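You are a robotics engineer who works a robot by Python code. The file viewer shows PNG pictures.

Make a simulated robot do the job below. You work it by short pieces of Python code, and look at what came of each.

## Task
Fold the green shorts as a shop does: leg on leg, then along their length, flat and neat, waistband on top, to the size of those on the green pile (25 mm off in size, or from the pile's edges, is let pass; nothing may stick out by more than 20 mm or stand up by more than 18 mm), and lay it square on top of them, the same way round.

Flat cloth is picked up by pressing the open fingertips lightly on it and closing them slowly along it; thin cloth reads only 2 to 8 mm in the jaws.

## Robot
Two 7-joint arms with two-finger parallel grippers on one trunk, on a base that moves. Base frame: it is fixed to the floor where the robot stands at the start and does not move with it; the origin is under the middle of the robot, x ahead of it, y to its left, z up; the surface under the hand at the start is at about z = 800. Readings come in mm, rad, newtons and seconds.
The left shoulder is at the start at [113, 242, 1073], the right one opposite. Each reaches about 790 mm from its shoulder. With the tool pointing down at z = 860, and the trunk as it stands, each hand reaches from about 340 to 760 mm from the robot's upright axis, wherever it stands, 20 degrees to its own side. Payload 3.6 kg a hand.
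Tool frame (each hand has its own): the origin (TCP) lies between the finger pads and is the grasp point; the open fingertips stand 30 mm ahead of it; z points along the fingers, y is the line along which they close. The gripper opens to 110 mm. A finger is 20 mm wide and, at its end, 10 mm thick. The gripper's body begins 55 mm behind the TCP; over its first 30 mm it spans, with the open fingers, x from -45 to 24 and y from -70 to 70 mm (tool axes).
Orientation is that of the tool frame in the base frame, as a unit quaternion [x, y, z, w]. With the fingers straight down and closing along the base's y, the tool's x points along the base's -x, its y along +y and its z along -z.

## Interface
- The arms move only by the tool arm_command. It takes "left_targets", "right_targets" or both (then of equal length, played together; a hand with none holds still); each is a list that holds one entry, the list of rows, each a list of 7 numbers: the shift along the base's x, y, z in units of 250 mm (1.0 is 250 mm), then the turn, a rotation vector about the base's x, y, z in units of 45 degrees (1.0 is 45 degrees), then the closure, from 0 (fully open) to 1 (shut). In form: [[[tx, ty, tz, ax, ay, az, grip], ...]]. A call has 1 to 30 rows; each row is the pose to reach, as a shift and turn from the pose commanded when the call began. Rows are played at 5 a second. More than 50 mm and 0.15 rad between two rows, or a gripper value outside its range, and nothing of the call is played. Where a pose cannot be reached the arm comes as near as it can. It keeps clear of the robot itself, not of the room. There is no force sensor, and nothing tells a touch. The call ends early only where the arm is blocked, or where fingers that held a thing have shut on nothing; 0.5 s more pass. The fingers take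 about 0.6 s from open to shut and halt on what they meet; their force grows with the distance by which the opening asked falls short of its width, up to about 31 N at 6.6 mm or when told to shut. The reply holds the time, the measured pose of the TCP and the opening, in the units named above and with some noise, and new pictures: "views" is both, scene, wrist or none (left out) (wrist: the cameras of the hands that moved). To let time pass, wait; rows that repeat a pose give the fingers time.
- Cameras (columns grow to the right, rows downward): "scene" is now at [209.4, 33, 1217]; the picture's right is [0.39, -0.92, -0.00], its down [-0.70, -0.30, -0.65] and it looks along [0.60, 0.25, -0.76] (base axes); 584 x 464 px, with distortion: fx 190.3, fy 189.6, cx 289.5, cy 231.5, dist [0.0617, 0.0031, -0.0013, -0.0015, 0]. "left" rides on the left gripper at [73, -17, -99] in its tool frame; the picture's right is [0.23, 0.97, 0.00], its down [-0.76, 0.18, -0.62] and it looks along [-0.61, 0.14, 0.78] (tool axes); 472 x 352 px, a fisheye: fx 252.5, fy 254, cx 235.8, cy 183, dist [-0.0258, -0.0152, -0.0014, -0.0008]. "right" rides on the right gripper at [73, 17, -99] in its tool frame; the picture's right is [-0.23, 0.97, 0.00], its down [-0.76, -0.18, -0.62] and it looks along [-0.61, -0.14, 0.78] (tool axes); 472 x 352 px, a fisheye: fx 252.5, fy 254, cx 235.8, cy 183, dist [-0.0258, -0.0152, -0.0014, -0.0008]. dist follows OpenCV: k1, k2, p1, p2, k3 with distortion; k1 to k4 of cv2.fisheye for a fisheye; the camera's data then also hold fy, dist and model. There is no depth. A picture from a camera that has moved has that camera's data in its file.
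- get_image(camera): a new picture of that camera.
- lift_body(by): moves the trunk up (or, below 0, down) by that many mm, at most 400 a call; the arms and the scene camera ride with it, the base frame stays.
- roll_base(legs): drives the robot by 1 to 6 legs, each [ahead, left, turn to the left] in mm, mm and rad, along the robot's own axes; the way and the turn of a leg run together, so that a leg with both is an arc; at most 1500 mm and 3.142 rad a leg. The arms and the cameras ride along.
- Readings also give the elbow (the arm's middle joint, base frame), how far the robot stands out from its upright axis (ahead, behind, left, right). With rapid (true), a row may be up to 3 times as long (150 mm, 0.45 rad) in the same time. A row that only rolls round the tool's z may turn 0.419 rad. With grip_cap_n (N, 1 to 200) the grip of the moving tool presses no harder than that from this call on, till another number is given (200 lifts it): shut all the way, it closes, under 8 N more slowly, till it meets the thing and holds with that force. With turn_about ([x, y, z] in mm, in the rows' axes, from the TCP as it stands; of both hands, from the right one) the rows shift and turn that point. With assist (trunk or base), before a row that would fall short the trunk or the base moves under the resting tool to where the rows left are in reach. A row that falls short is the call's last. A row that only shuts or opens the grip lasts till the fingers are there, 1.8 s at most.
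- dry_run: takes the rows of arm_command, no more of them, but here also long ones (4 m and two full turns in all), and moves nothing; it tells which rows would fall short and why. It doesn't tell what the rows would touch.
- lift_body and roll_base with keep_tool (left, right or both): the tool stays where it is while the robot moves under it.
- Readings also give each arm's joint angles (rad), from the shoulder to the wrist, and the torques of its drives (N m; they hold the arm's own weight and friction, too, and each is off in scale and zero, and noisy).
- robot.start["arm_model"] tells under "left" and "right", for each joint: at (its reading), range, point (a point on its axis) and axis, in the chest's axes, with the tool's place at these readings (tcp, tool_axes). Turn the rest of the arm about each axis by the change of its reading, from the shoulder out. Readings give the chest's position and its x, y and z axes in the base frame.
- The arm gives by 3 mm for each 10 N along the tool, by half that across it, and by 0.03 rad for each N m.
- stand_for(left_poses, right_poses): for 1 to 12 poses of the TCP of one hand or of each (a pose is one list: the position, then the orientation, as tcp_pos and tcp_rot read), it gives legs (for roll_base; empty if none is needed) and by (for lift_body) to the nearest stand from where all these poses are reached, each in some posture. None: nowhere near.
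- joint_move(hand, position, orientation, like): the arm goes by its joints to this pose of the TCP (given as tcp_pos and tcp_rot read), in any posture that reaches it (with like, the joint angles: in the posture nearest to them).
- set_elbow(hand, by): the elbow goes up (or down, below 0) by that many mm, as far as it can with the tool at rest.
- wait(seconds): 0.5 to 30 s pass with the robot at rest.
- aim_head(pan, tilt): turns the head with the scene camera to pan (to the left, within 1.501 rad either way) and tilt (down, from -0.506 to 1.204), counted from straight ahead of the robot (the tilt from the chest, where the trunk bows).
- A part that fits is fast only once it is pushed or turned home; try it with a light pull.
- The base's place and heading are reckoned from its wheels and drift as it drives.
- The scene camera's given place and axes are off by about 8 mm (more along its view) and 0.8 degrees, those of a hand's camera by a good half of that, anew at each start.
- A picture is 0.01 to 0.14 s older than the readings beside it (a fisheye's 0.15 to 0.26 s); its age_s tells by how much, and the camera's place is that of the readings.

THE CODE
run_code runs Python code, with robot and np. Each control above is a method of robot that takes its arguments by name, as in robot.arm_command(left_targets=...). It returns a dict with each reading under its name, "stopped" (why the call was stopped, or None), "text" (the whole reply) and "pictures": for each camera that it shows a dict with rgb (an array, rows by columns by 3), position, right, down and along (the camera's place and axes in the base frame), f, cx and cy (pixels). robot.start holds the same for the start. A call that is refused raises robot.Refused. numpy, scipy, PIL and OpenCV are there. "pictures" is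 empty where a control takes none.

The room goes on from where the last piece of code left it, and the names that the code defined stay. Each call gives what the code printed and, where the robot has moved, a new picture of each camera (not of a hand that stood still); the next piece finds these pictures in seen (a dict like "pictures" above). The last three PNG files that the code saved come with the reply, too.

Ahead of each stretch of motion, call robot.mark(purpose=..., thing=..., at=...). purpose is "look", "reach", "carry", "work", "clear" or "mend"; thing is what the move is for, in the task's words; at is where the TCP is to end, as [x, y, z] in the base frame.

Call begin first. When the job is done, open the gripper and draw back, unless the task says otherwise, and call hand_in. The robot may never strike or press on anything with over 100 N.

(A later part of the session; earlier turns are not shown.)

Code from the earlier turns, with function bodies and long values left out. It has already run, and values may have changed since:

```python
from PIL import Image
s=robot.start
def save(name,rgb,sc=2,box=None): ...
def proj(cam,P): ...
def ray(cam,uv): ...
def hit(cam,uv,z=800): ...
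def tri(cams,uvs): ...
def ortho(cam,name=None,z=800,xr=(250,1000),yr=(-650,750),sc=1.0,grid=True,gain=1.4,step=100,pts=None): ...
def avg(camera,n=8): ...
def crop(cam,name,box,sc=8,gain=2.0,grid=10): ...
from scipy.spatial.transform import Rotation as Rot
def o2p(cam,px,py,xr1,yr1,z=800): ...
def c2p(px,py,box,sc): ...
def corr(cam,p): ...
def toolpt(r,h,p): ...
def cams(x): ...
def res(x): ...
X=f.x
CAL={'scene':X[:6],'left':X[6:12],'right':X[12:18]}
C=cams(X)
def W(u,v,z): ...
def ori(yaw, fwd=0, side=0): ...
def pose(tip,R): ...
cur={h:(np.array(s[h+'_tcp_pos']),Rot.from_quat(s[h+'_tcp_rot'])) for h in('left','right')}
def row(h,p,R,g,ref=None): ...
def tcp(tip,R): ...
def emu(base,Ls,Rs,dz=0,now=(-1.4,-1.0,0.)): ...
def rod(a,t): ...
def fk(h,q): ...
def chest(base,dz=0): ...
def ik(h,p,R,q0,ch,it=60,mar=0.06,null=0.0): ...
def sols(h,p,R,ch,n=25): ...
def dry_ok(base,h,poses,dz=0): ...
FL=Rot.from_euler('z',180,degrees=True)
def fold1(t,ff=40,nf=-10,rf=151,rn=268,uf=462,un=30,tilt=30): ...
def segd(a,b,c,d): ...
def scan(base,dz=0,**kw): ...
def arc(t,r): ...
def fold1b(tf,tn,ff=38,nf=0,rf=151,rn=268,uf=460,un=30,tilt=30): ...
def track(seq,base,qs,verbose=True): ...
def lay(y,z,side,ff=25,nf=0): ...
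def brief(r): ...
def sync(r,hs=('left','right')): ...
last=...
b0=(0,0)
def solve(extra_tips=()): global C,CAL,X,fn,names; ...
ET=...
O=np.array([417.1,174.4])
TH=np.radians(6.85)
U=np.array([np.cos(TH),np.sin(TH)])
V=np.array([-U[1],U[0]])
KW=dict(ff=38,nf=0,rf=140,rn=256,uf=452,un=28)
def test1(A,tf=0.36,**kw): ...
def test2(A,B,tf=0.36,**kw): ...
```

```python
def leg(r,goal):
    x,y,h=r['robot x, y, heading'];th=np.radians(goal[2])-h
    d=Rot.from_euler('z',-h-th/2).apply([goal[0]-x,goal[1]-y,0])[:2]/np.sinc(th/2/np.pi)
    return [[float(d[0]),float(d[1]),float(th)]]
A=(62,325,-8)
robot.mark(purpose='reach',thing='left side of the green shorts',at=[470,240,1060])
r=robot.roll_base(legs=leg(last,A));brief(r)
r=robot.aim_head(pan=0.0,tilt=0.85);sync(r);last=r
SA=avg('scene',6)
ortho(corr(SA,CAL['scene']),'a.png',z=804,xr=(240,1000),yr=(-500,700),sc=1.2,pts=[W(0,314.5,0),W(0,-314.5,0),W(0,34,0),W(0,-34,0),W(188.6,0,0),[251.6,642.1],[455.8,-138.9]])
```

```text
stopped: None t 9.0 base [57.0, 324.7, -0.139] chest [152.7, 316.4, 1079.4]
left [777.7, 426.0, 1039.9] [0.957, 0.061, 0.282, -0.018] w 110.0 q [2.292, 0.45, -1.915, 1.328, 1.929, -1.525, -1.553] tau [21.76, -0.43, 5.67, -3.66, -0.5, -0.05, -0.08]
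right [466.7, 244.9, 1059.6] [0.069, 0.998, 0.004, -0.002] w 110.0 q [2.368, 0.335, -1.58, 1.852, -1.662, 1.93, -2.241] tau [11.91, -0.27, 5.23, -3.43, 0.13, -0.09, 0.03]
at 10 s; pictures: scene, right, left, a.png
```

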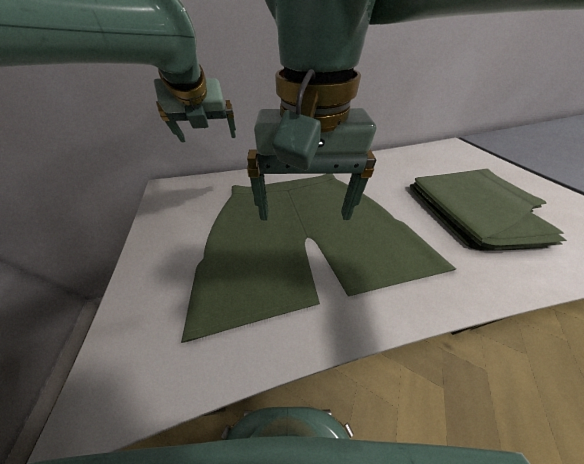

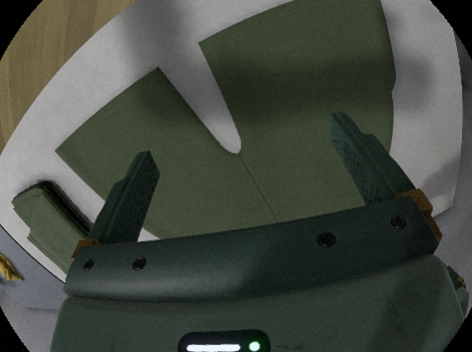

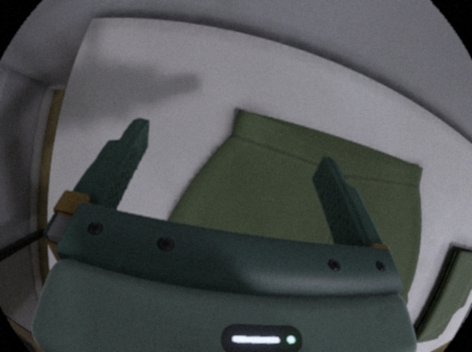

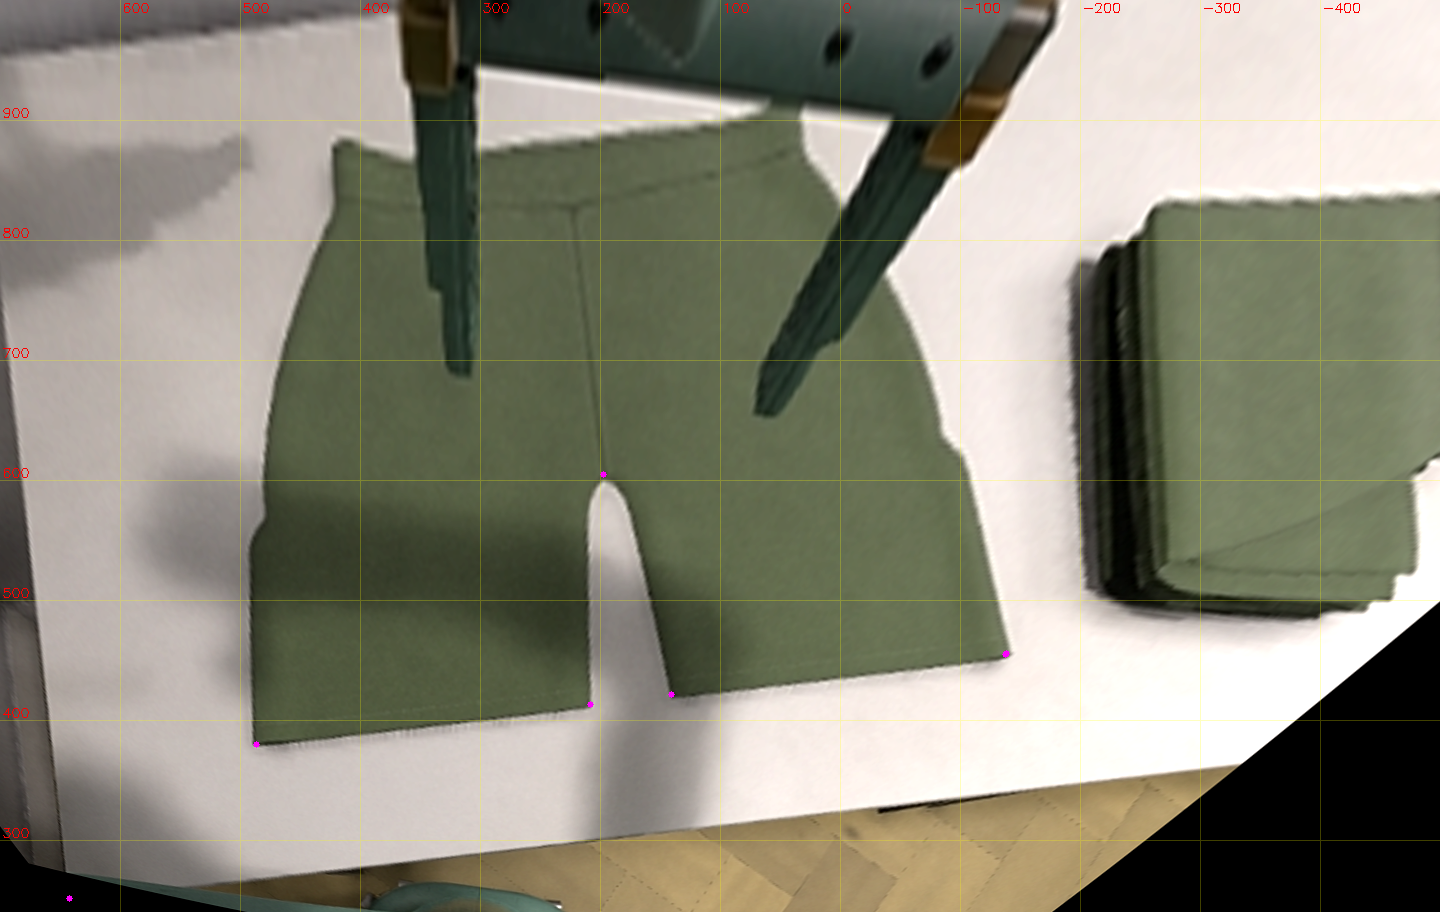

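```python
from scipy.spatial.transform import Slerp
from scipy.interpolate import PchipInterpolator
grip={'left':0.,'right':0.}
def gw(w): return float(np.clip(1-w/110,0,1))
def tipof(h): return cur[h][0]+cur[h][1].apply([0,0,30])
def ease(n,k=0.25):
    x=(np.arange(n)+0.5)/n;v=np.minimum(1,np.minimum(x,1-x)/k+0.15) if k else np.ones(n);return np.cumsum(v)/v.sum()
def path(h,wps,n,k=0.25,knots=None):
    P=np.array([tipof(h)]+[w[0] for w in wps]);Rs=Rot.concatenate([cur[h][1]]+[w[1] for w in wps]);G=[grip[h]]+[w[2] for w in wps]
    kn=np.linspace(0,1,len(P)) if knots is None else np.r_[0,knots]
    t=np.clip(ease(n,k),0,1);pp=PchipInterpolator(kn,P)(t);rr=Slerp(kn,Rs)(t);gg=np.interp(t,kn,G)
    return [(pp[i],rr[i],float(gg[i])) for i in range(n)]
def go(L=None,R=None,dry=False,**kw):
    global last
    a={}
    for h,seq in(('left',L),('right',R)):
        if seq:
            a[h+'_targets']=[[row(h,tcp(p,Rr),Rr,g) for p,Rr,g in seq]]
            rows=np.array([[0]*7]+a[h+'_targets'][0]);st=np.linalg.norm(np.diff(rows[:,:3],axis=0),axis=1).max()*250
            rr=Rot.from_rotvec(rows[:,3:6]*np.pi/4);an=(rr[1:]*rr[:-1].inv()).magnitude().max()
            if dry:print(h,'max step %.0f mm %.3f rad'%(st,an))
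    if dry:
        t=robot.dry_run(**a)['text'];print(t);return t=='every row is in reach'
    r=robot.arm_command(**a,**kw);last=r
    for h,seq in(('left',L),('right',R)):
        if seq:
            p,Rr,g=seq[-1];cur[h]=(tcp(p,Rr),Rr);grip[h]=g
            m=np.array(r[h+'_tcp_pos']);print(h,'err',(m-cur[h][0]).round(1),'rot err',(Rot.from_quat(r[h+'_tcp_rot'])*Rr.inv()).as_rotvec().round(3),'w',r[h+'_gripper_width'],'tau',r[h+'_joint torques'])
    print('stopped:',r['stopped'],'t',r['clock'],'chest',r['chest position'])
    if 'short' in r['text'] or r['stopped']: print(r['text'])
    return r
Rl=ori(6.85,38)*FL;Rr=ori(6.85,0)*FL
L=path('left',[(W(430,185,930),ori(3,36)*FL,gw(70)),(W(445,163,865),Rl,gw(50))],28)
R=path('right',[(W(45,170,990),ori(-8-55),gw(90)),(W(34,245,930),ori(-8-110),gw(70)),(W(28,279,865),Rr,gw(50))],28,k=0.2)
if go(L,R,dry=True):
    robot.mark(purpose='reach',thing='waist corner and hem corner of the left leg',at=tcp(*L[-1][:2]).tolist())
    r=go(L,R);brief(r)
```

```text
left max step 8 mm 0.008 rad
right max step 15 mm 0.120 rad
every row is in reach
left err [-0.1  0.3 -0. ] rot err [-0.006 -0.     0.001] w 50.0 tau [24.08, 0.86, 5.04, -2.59, -0.7, -0.21, 0.02]
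right err [ 0.1 -0.3 -0.6] rot err [-0.002  0.002  0.003] w 49.0 tau [11.08, -0.6, 6.16, -1.37, 0.07, -0.1, -0.02]
stopped: None t 16.8 chest [152.1, 315.8, 1079.4]
stopped: None t 16.8 base [56.9, 324.3, -0.139] chest [152.1, 315.8, 1079.4]
left [821.0, 387.4, 888.6] [0.944, 0.058, 0.325, -0.017] w 50.0 q [1.981, 0.302, -1.977, 1.161, 1.52, -1.215, -1.489] tau [24.08, 0.86, 5.04, -2.59, -0.7, -0.21, 0.02]
right [411.7, 454.4, 894.4] [0.998, 0.061, -0.001, 0.001] w 49.0 q [1.927, -0.34, -1.602, 1.557, -2.058, 1.829, 1.065] tau [11.08, -0.6, 6.16, -1.37, 0.07, -0.1, -0.02]
at 17 s; pictures: scene, right, left
```

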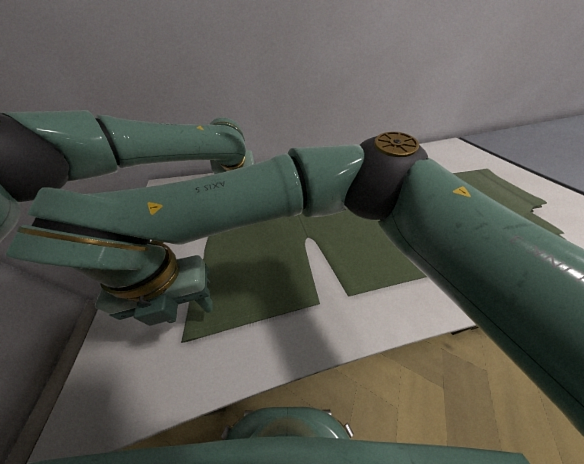

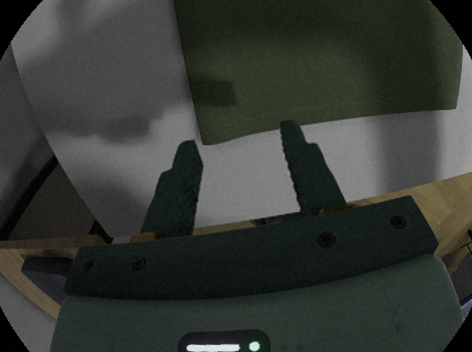

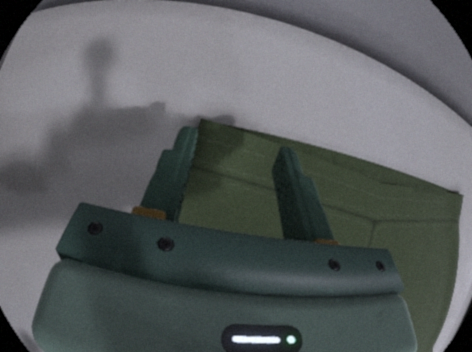

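```python
L3=avg('left',6);R3=avg('right',6)
def fp(u,v): return [W(u+a,v+b,0) for a in(-10,10) for b in(0,)]
a=ortho(corr(L3,CAL['left']),None,z=805,xr=(740,920),yr=(200,480),sc=3,step=20,gain=2,pts=fp(452,188)+fp(452,138)+[[827,223.6],[862.3,416.3]])
b=ortho(corr(R3,CAL['right']),None,z=804,xr=(340,520),yr=(190,520),sc=3,step=20,gain=2.5,pts=fp(28,304)+fp(28,254)+[[379.3,486.3],[413.1,208.1]])
Image.fromarray(a).save('a.png');Image.fromarray(b).save('b.png')
```

```text
at 17 s; pictures: a.png, b.png
```

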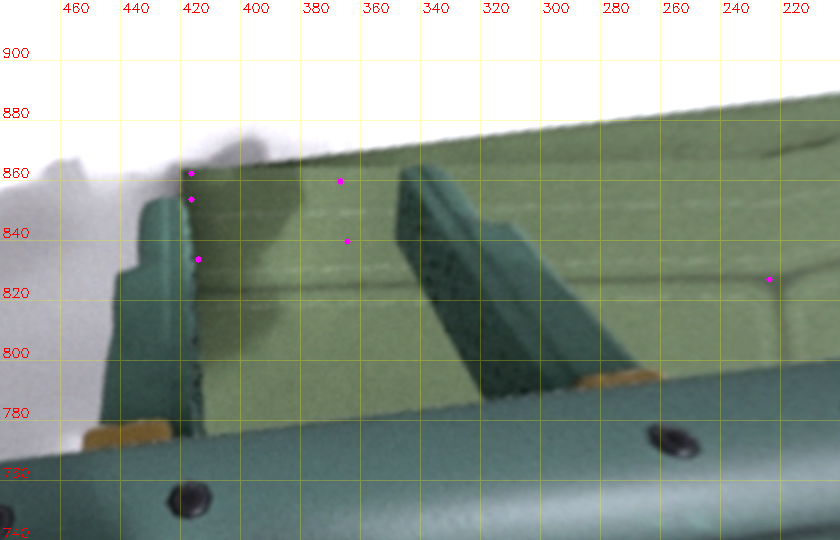

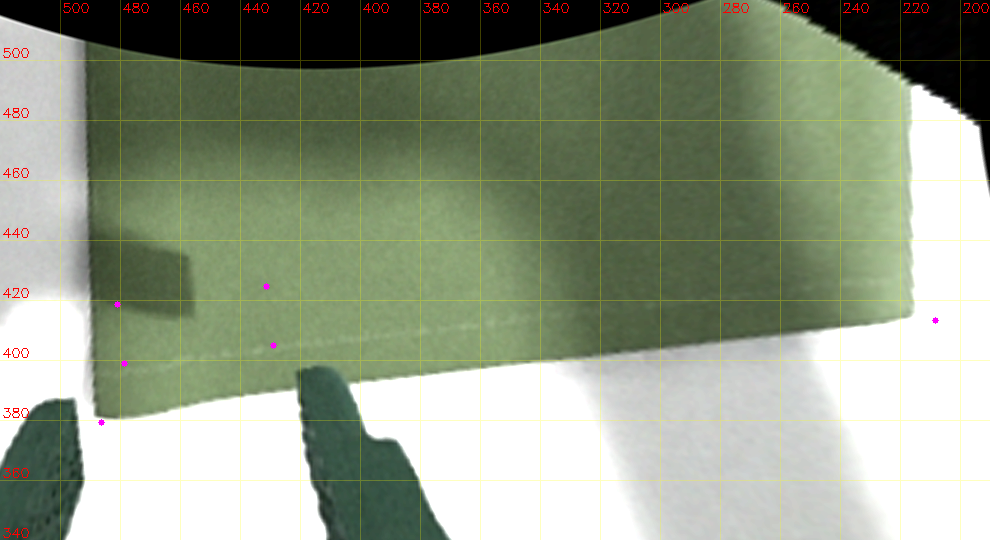

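```python
pL=W(457,157,806);pR=W(29,280,800)
L=path('left',[(pL+[0,0,20],Rl,gw(50)),(pL,Rl,gw(50))],8,knots=[0.6,1])
R=path('right',[(pR+[0,0,20],Rr,gw(50)),(pR,Rr,gw(50))],8,knots=[0.6,1])
robot.mark(purpose='reach',thing='waist corner and hem corner of the left leg',at=tcp(pL,Rl).tolist())
r=go(L,R);brief(r)
```

```text
left err [-0.4 -0.2  3.8] rot err [-0.007 -0.007  0.005] w 50.0 tau [18.22, 0.21, 3.17, -0.61, 0.27, 0.04, 0.01]
right err [-0.9  0.1  0.6] rot err [-0.004 -0.     0.003] w 49.0 tau [9.68, -2.79, 5.33, -0.16, 0.34, -0.06, 0.01]
stopped: None t 18.6 chest [151.4, 315.8, 1079.6]
stopped: None t 18.6 base [56.9, 324.3, -0.139] chest [151.4, 315.8, 1079.6]
left [833.4, 382.4, 833.4] [0.943, 0.06, 0.328, -0.017] w 50.0 q [1.852, 0.234, -1.977, 1.005, 1.431, -1.112, -1.532] tau [18.22, 0.21, 3.17, -0.61, 0.27, 0.04, 0.01]
right [411.6, 456.0, 830.6] [0.998, 0.061, 0.0, 0.002] w 49.0 q [1.803, -0.356, -1.721, 1.532, -2.122, 1.723, 1.11] tau [9.68, -2.79, 5.33, -0.16, 0.34, -0.06, 0.01]
at 19 s; pictures: scene, right, left
```

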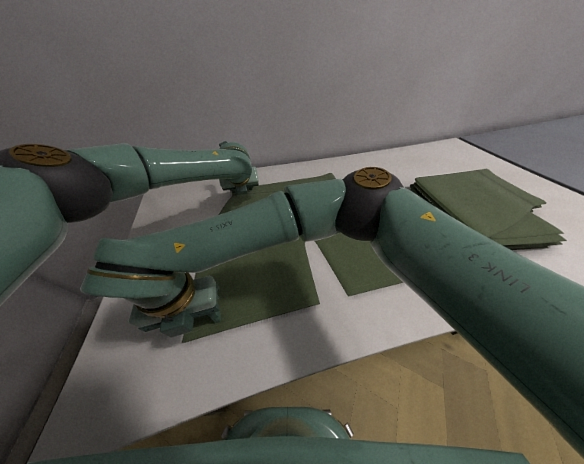

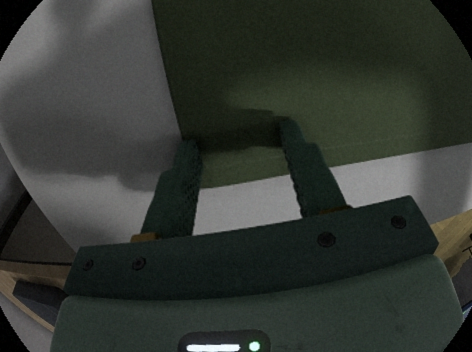

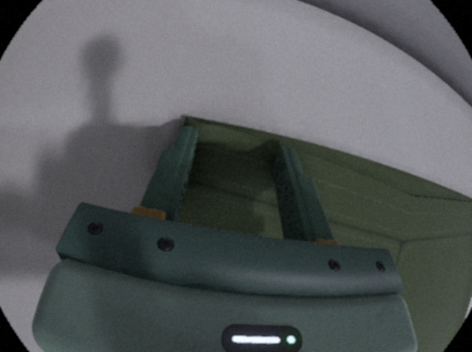

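```python
ws=[45,40,35,30,25,20,14,7,0,0,0]
V3=np.r_[V,0];U3=np.r_[U,0]
L=[(pL-V3*(50-max(w,5))/2+[0,0,1.0],Rl,gw(w)) for w in ws]
R=[(pR-V3*(50-max(w,5))/2+[0,0,-0.5],Rr,gw(w)) for w in ws]
robot.mark(purpose='reach',thing='waist corner and hem corner of the left leg',at=tcp(*L[-1][:2]).tolist())
r=go(L,R)
```

```text
left err [-0.5  1.6  3.4] rot err [0.004 0.    0.004] w 8.0 tau [19.57, -0.94, 3.44, -0.88, 0.17, 0.57, 0.03]
right err [0.  0.7 1.7] rot err [ 0.004 -0.006  0.003] w 4.8 tau [9.51, -1.73, 5.1, 0.03, 0.55, 0.08, 0.0]
stopped: None t 20.8 chest [151.3, 316.1, 1079.4]
at 21 s; pictures: scene, right, left
```

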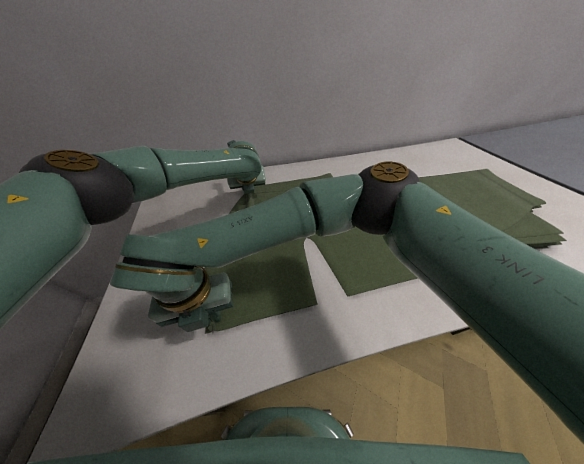

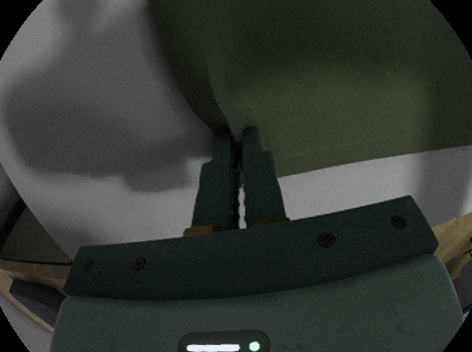

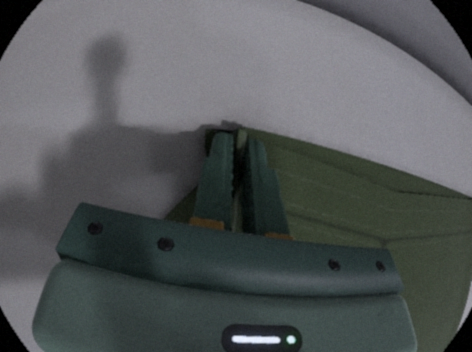

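```python
def fold1c(tf,tn,ff=38,rf=134.5,rn=257.5,uf=457,un=29,tilt=30):
    vf,hf=arc(tf,rf);vn,hn=arc(tn,rn);D=np.hypot(uf-un,rn-rf)
    un2=max(un,uf-np.sqrt(D*D-(vf-vn)**2-(hf-hn)**2))
    sd=lambda t:tilt*np.clip((t-0.5)/0.4,0,1)
    return [(W(uf,vf,809+hf),ori(6.85,ff,sd(tf))*FL,1.0),(W(un2,vn,802+hn),ori(6.85,0,sd(tn))*FL,1.0)]
seq=[fold1c(0.38*a,0.5*a) for a in ease(20,0.3)]
L=[q[0] for q in seq];R=[q[1] for q in seq]
if go(L,R,dry=True):
    robot.mark(purpose='work',thing='left leg of the green shorts, folded onto the right',at=tcp(*R[-1][:2]).tolist())
    r=go(L,R)
    save('a.png',robot.get_image(camera='scene')['pictures']['scene']['rgb'] if 'pictures' in robot.get_image(camera='scene') else robot.get_image(camera='scene')['rgb'],2)
```

```text
left max step 10 mm 0.000 rad
right max step 26 mm 0.000 rad
every row is in reach
left err [-2.3  1.5 -0. ] rot err [0.001 0.002 0.001] w 6.8 tau [24.23, 1.21, 0.88, 1.59, -0.66, 0.22, -0.05]
right err [-0.8  0.9  0.6] rot err [ 0.004 -0.004  0.003] w 4.8 tau [11.35, -1.53, 5.17, -3.08, 0.25, 0.01, 0.0]
stopped: None t 27.0 chest [152.0, 315.6, 1080.2]
at 27 s; pictures: scene, right, left, a.png
```

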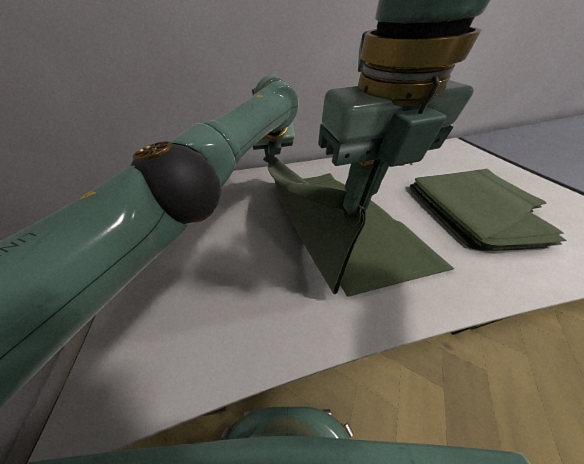

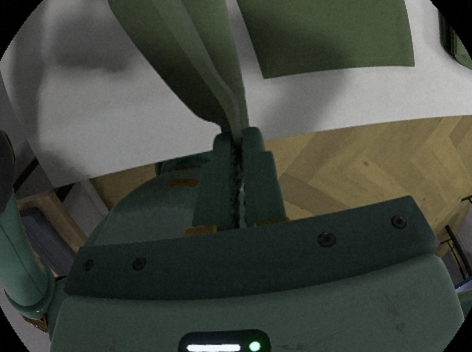

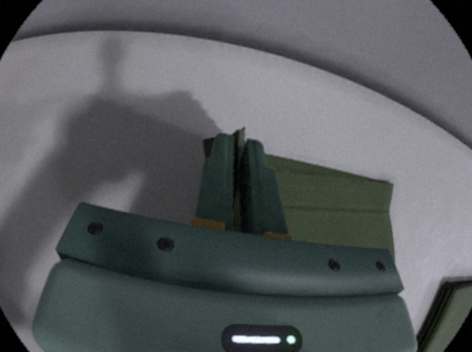

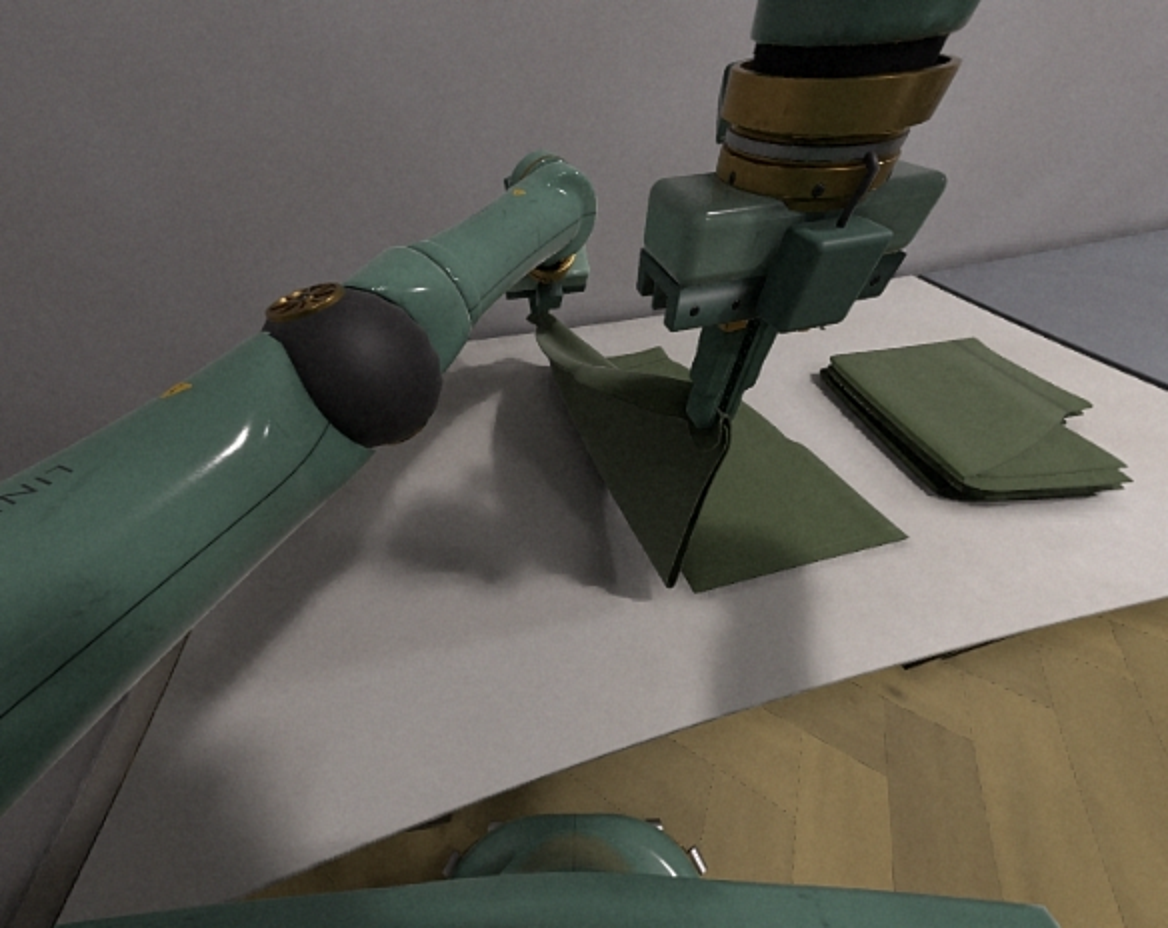

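```python
B=(116,125,-17)
robot.mark(purpose='work',thing='left leg of the green shorts, folded onto the right',at=cur['right'][0].tolist())
want={h:cur[h] for h in cur}
r=robot.roll_base(legs=leg(last,B),keep_tool='both');brief(r);last=r;sync(r)
for h in cur: print(h,cur[h][0]-want[h][0],(cur[h][1]*want[h][1].inv()).as_rotvec())
print(r['text'][:300])
SB=avg('scene',4)
ortho(corr(SB,CAL['scene']),'a.png',z=802,xr=(240,1000),yr=(-600,600),sc=1.2,pts=[W(0,-314.5,0),W(0,-34,0),W(188.6,0,0),[638.9,-85],[911.8,35.7]])
```

```text
stopped: None t 27.7 base [56.9, 324.3, -0.139] chest [152.1, 315.6, 1080.2]
left [844.9, 273.4, 950.5] [0.944, 0.057, 0.324, -0.02] w 6.8 q [1.854, -0.279, -1.335, 0.209, 1.269, -1.367, -1.934] tau [24.65, 0.86, 0.89, 1.63, -0.66, 0.28, -0.07]
right [450.3, 179.1, 1080.8] [0.998, 0.061, 0.002, -0.002] w 4.8 q [2.307, 0.536, -1.438, 1.967, -1.796, 2.159, 0.499] tau [11.99, -1.04, 5.25, -3.24, 0.33, 0.08, -0.05]
left [-2.171  1.505 -0.142] [0.001 0.002 0.001]
right [-0.264  0.68   0.175] [ 0.004 -0.004  0.003]
clock: 27.7
left_tcp_pos: [844.9, 273.4, 950.5]
left_tcp_rot: [0.944, 0.057, 0.324, -0.02]
left_gripper_width: 6.8
left_joint angles: [1.854, -0.279, -1.335, 0.209, 1.269, -1.367, -1.934]
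left_joint torques: [24.65, 0.86, 0.89, 1.63, -0.66, 0.28, -0.07]
left_elbow: [476.0, 402.0, 1088.1]
right_tcp_p
at 28 s; pictures: scene, a.png
```

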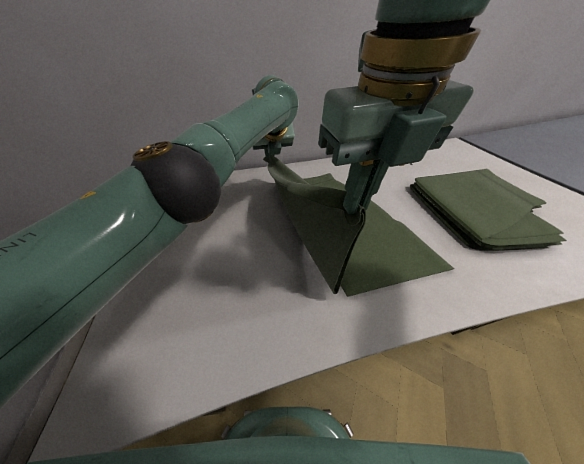

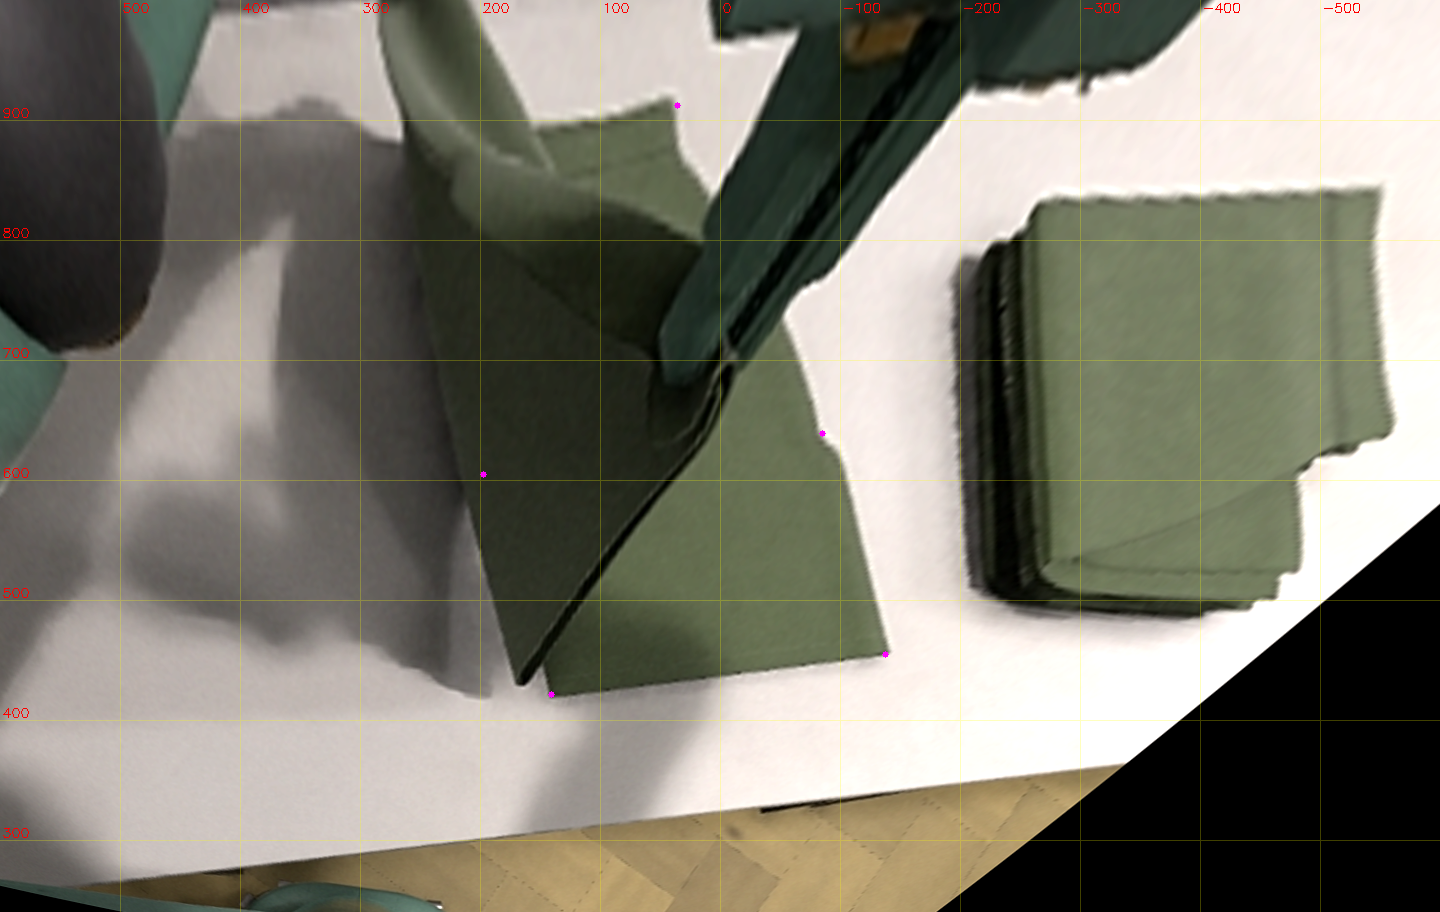

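```python
print(r['text']);print(leg(last,B))
```

```text
clock: 27.7
left_tcp_pos: [844.9, 273.4, 950.5]
left_tcp_rot: [0.944, 0.057, 0.324, -0.02]
left_gripper_width: 6.8
left_joint angles: [1.854, -0.279, -1.335, 0.209, 1.269, -1.367, -1.934]
left_joint torques: [24.65, 0.86, 0.89, 1.63, -0.66, 0.28, -0.07]
left_elbow: [476.0, 402.0, 1088.1]
right_tcp_pos: [450.3, 179.1, 1080.8]
right_tcp_rot: [0.998, 0.061, 0.002, -0.002]
right_gripper_width: 4.8
right_joint angles: [2.307, 0.536, -1.438, 1.967, -1.796, 2.159, 0.499]
right_joint torques: [11.99, -1.04, 5.25, -3.24, 0.33, 0.08, -0.05]
right_elbow: [369.0, -91.9, 1207.9]
trunk travel left (down, up): [-193.0, 570.0]
robot x, y, heading: [56.9, 324.3, -0.139]
stands out: [820.0, 290.0, 310.0, 440.0]
chest position: [152.1, 315.6, 1080.2]
chest axes: [[0.9574, -0.1261, -0.2599], [0.1306, 0.9914, 0.0001], [0.2577, -0.034, 0.9656]]
head pan, tilt: [0.002, 0.848]
cut short: leg 1
[[100.88308729470161, -182.00433505062793, -0.15770597283903603]]
at 28 s; pictures: none, as the robot has not moved
```

```python
base=lambda r:(r['robot x, y, heading'][0],r['robot x, y, heading'][1],np.degrees(r['robot x, y, heading'][2]))
def chn(r): return np.array(r['chest position']),np.array(r['chest axes']).T
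for ff in(38,44,48,52):
    Rn=ori(3,ff)*FL;print(ff,ik('left',tcp(tipof('left'),Rn),Rn,[1.85,-0.1,-1.33,0.7,1.27,-1.37,-1.9],chn(last))[:3])
for h in cur: cur[h]=want[h]
Rn=ori(3,48)*FL
L=path('left',[(tipof('left')+[-3,0,-2],Rn,1.0)],4)
if go(L,dry=True):
    robot.mark(purpose='work',thing='left leg of the green shorts, folded onto the right',at=tcp(*L[-1][:2]).tolist())
    r=go(L);print(r['left_joint angles'])
    want={h:cur[h] for h in cur}
    r=robot.roll_base(legs=leg(last,B),keep_tool='both');brief(r);last=r;sync(r);print(r['text'][-120:])
    for h in cur: print(h,cur[h][0]-want[h][0],(cur[h][1]*want[h][1].inv()).as_rotvec())
```

```text
38 (array([ 1.826, -0.154, -1.347,  0.45 ,  1.287, -1.416, -1.889]), np.float64(0.24838237305568098), np.float64(0.00035242717884537194))
44 (array([ 1.792, -0.044, -1.406,  0.709,  1.187, -1.423, -1.708]), np.float64(0.0252373670349539), np.float64(3.48237877969406e-05))
48 (array([ 1.78 , -0.001, -1.447,  0.816,  1.116, -1.412, -1.617]), np.float64(0.028530101510401463), np.float64(3.4208882905671826e-05))
52 (array([ 1.771,  0.031, -1.489,  0.899,  1.041, -1.399, -1.532]), np.float64(0.05083645980341149), np.float64(5.6594677098261466e-05))
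left max step 3 mm 0.057 rad
every row is in reach
left err [-2.6  1.9 -0.1] rot err [0.002 0.002 0.001] w 6.8 tau [24.1, -0.39, 4.46, 0.73, -0.84, 0.04, -0.12]
stopped: None t 28.9 chest [151.9, 315.8, 1080.6]
[1.766, 0.009, -1.428, 0.85, 1.1, -1.438, -1.599]
stopped: None t 34.1 base [118.4, 135.3, -0.288] chest [209.0, 110.4, 1079.7]
left [836.8, 284.1, 944.6] [0.915, 0.024, 0.403, -0.009] w 6.8 q [1.669, 1.014, -1.361, 1.864, 1.21, -1.604, -1.433] tau [17.4, 1.3, 6.92, 0.14, -1.01, -0.25, -0.08]
right [449.3, 187.6, 1080.8] [0.998, 0.06, 0.0, -0.001] w 4.8 q [2.36, -0.248, -1.33, 1.546, -1.754, 2.053, 0.785] tau [9.47, 3.79, 5.63, -2.82, 0.54, 0.2, 0.02]
est axes: [[0.926, -0.2732, -0.2605], [0.2828, 0.9592, -0.0005], [0.25, -0.0732, 0.9655]]
head pan, tilt: [0.002, 0.848]
left [-3.345 11.169 -0.475] [-0.003  0.008 -0.001]
right [-1.264  9.18   0.175] [0.002 0.    0.001]
at 35 s; pictures: scene, right, left
```

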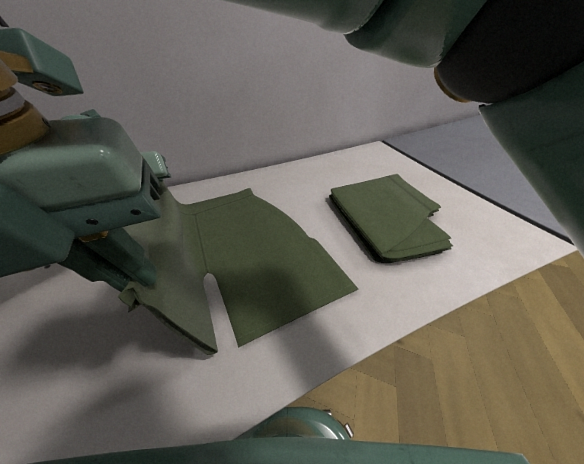

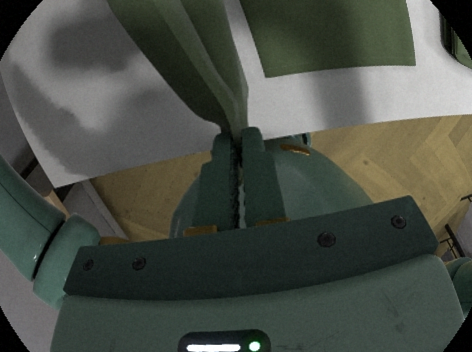

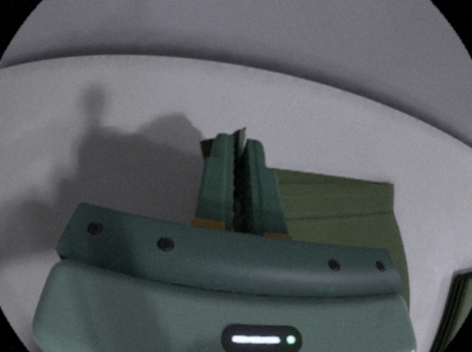

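```python
SB=avg('scene',6);R4=avg('right',4);L4=avg('left',4)
pts=[W(0,-314.5,0),W(0,-34,0),W(188.6,0,0),[638.9,-85],[911.8,35.7],[827,223.6]]
ortho(corr(SB,CAL['scene']),'a.png',z=803,xr=(340,960),yr=(-200,360),sc=2,step=50,pts=pts)
a=ortho(corr(R4,CAL['right']),None,z=802,xr=(340,600),yr=(-200,260),sc=2.5,step=50,pts=pts)
b=ortho(corr(L4,CAL['left']),None,z=806,xr=(700,960),yr=(-200,260),sc=2.5,step=50,pts=pts)
Image.fromarray(np.vstack([b,a])).save('b.png')
ortho(corr(SB,CAL['scene']),'c.png',z=847,xr=(430,860),yr=(-560,-130),sc=2.5,step=50,gain=1.8)
```

```text
at 35 s; pictures: a.png, b.png, c.png
```

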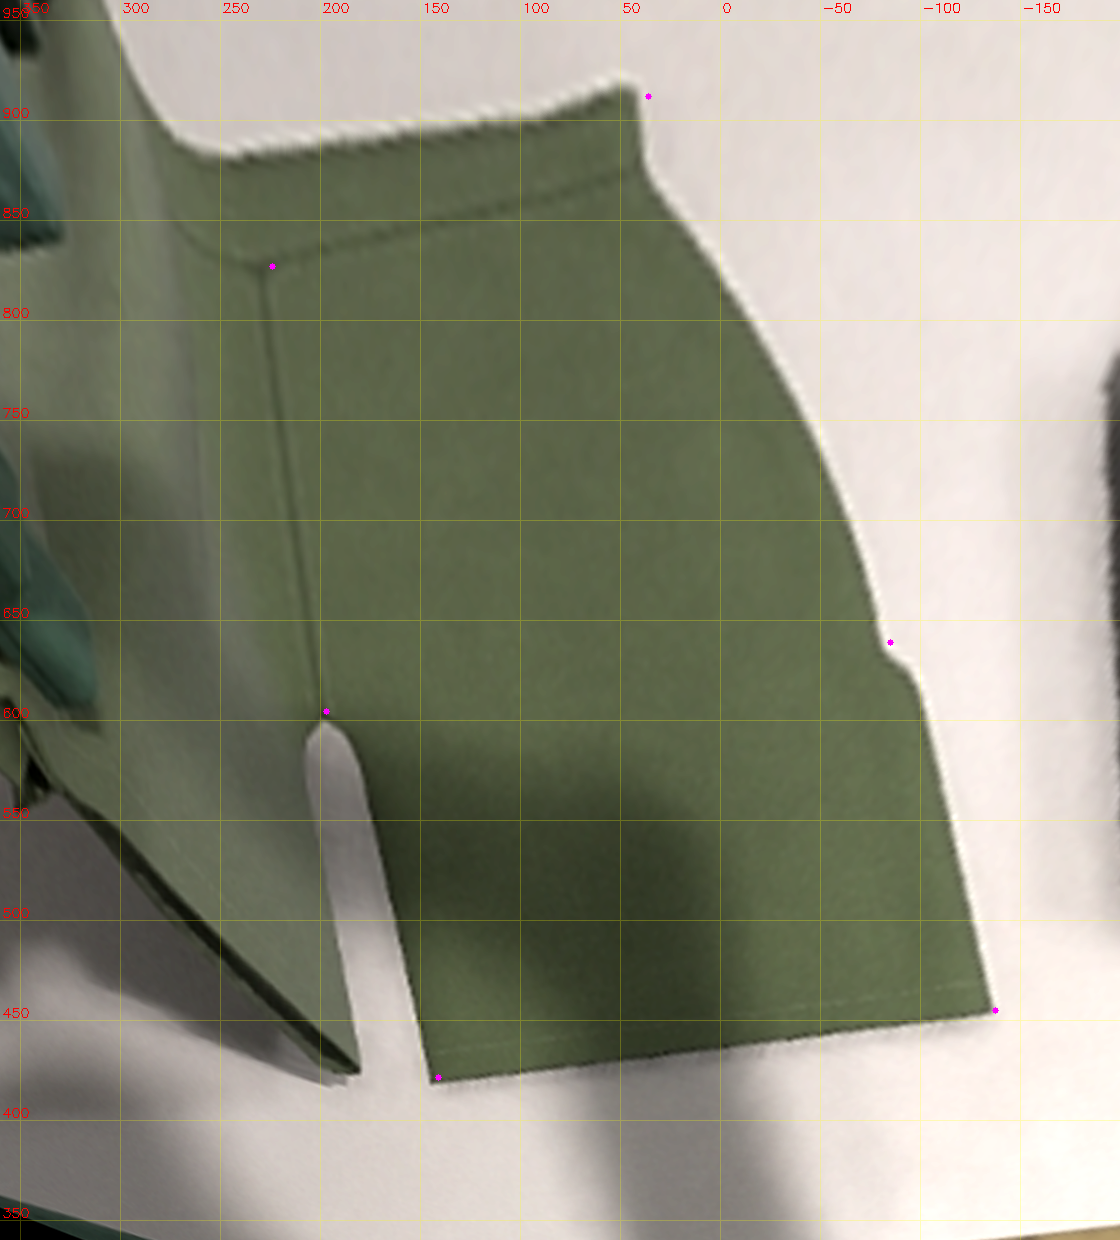

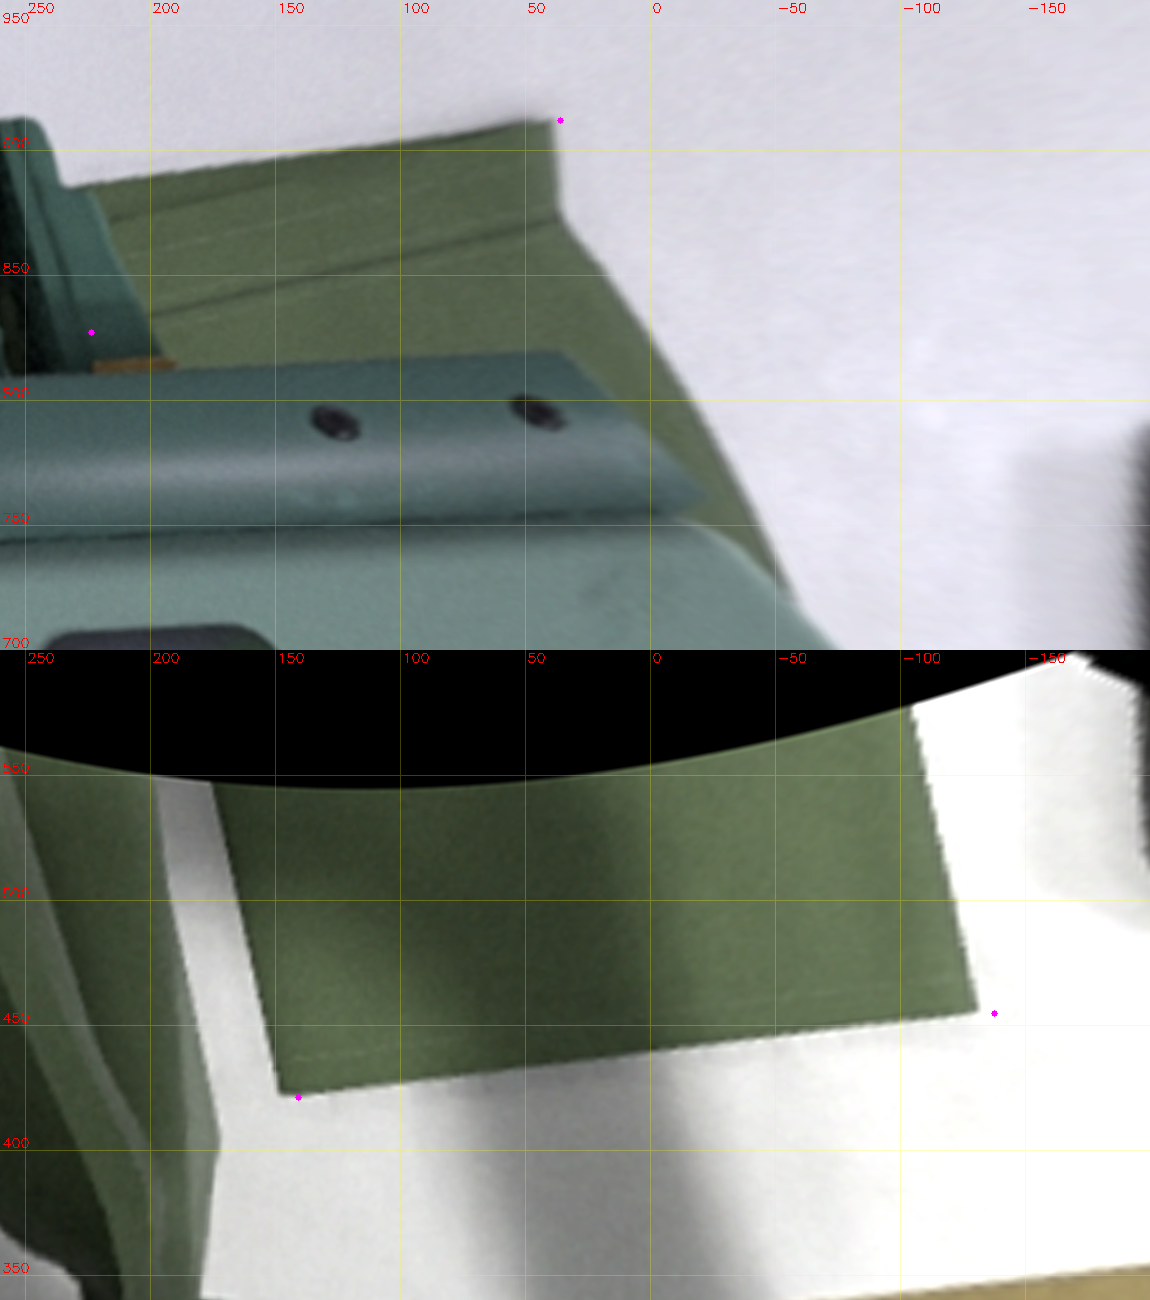

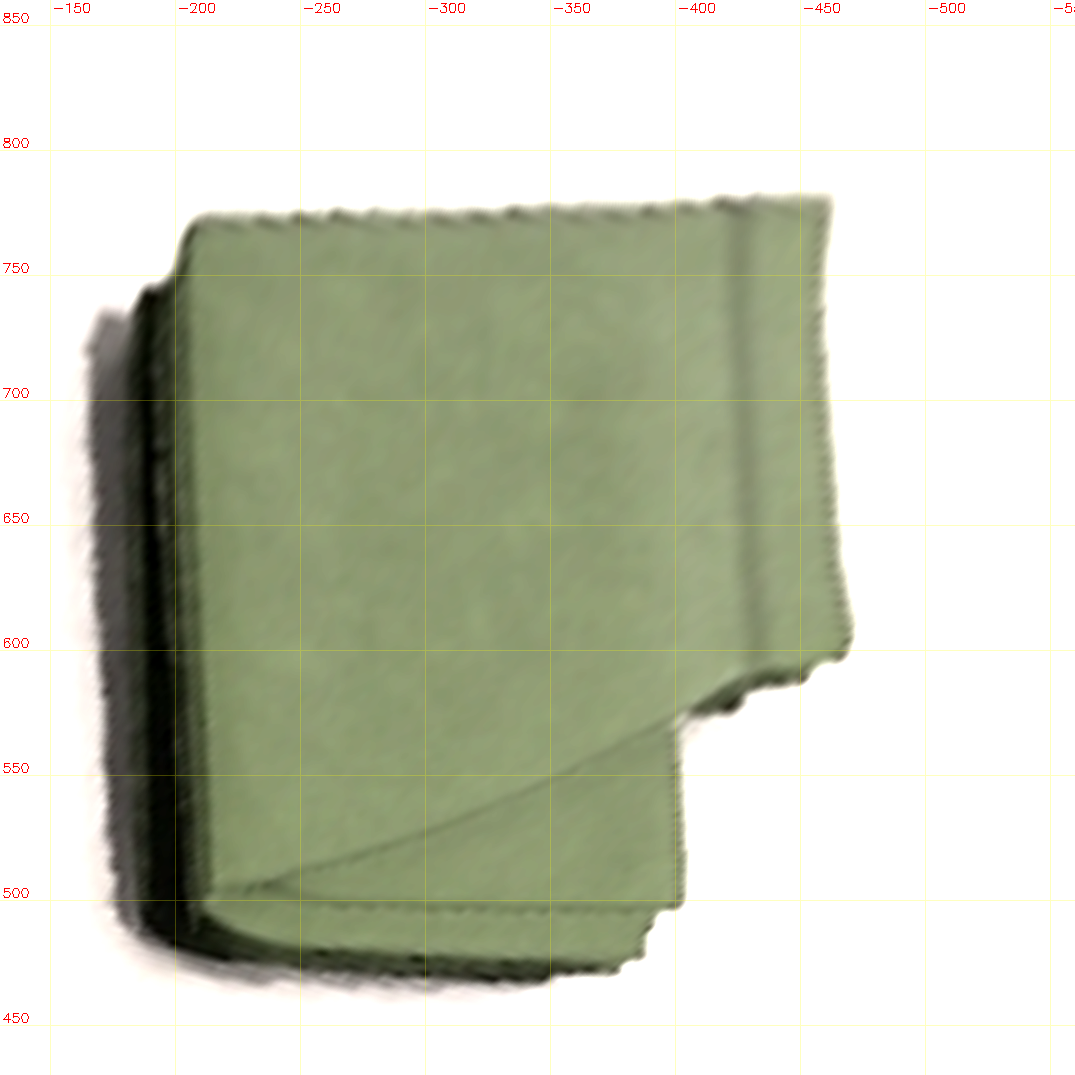

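```python
O=O+np.array([-0.5,5.0])
def fold1d(a):
    tf=0.38+0.62*a;tn=0.5+0.5*a**1.25
    q=fold1c(tf,tn,ff=48-10*min(1,a*1.5),tilt=33)
    return [(p+[0,0,4*a],R_,g) for p,R_,g in q]
q0_=fold1d(0);d0=[tipof('left')-q0_[0][0],tipof('right')-q0_[1][0]];print(d0)
aa=ease(24,0.3);seq=[fold1d(a) for a in aa]
L=[(q[0][0]+d0[0]*(1-a)**2,q[0][1],1.0) for q,a in zip(seq,aa)];R=[(q[1][0]+d0[1]*(1-a)**2,q[1][1],1.0) for q,a in zip(seq,aa)]
print(L[-1][0],R[-1][0])
if go(L,R,dry=True):
    robot.mark(purpose='work',thing='left leg of the green shorts, folded onto the right',at=tcp(*R[-1][:2]).tolist())
    r=go(L,R)
    SB=avg('scene',4);crop(SB,'a.png',(130,130,430,380),4,gain=1.7,grid=0)
```

```text
[array([-6.004,  6.076, -2.655]), array([-0.768,  4.24 ,  0.175])]
[886.38  100.367 821.   ] [476.105 -72.803 814.   ]
left max step 15 mm 0.069 rad
right max step 26 mm 0.045 rad
every row is in reach
left err [-0.2 -0.9  1.3] rot err [ 0.003 -0.001 -0.008] w 6.7 tau [22.72, -0.48, 2.4, -0.49, -0.85, -0.53, -0.09]
right err [-0.5  0.   0.8] rot err [-0.007  0.001  0.002] w 4.8 tau [10.46, 0.69, 5.46, 1.42, 0.49, -0.15, 0.13]
stopped: None t 40.1 chest [208.3, 109.9, 1079.7]
at 40 s; pictures: scene, right, left, a.png
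```

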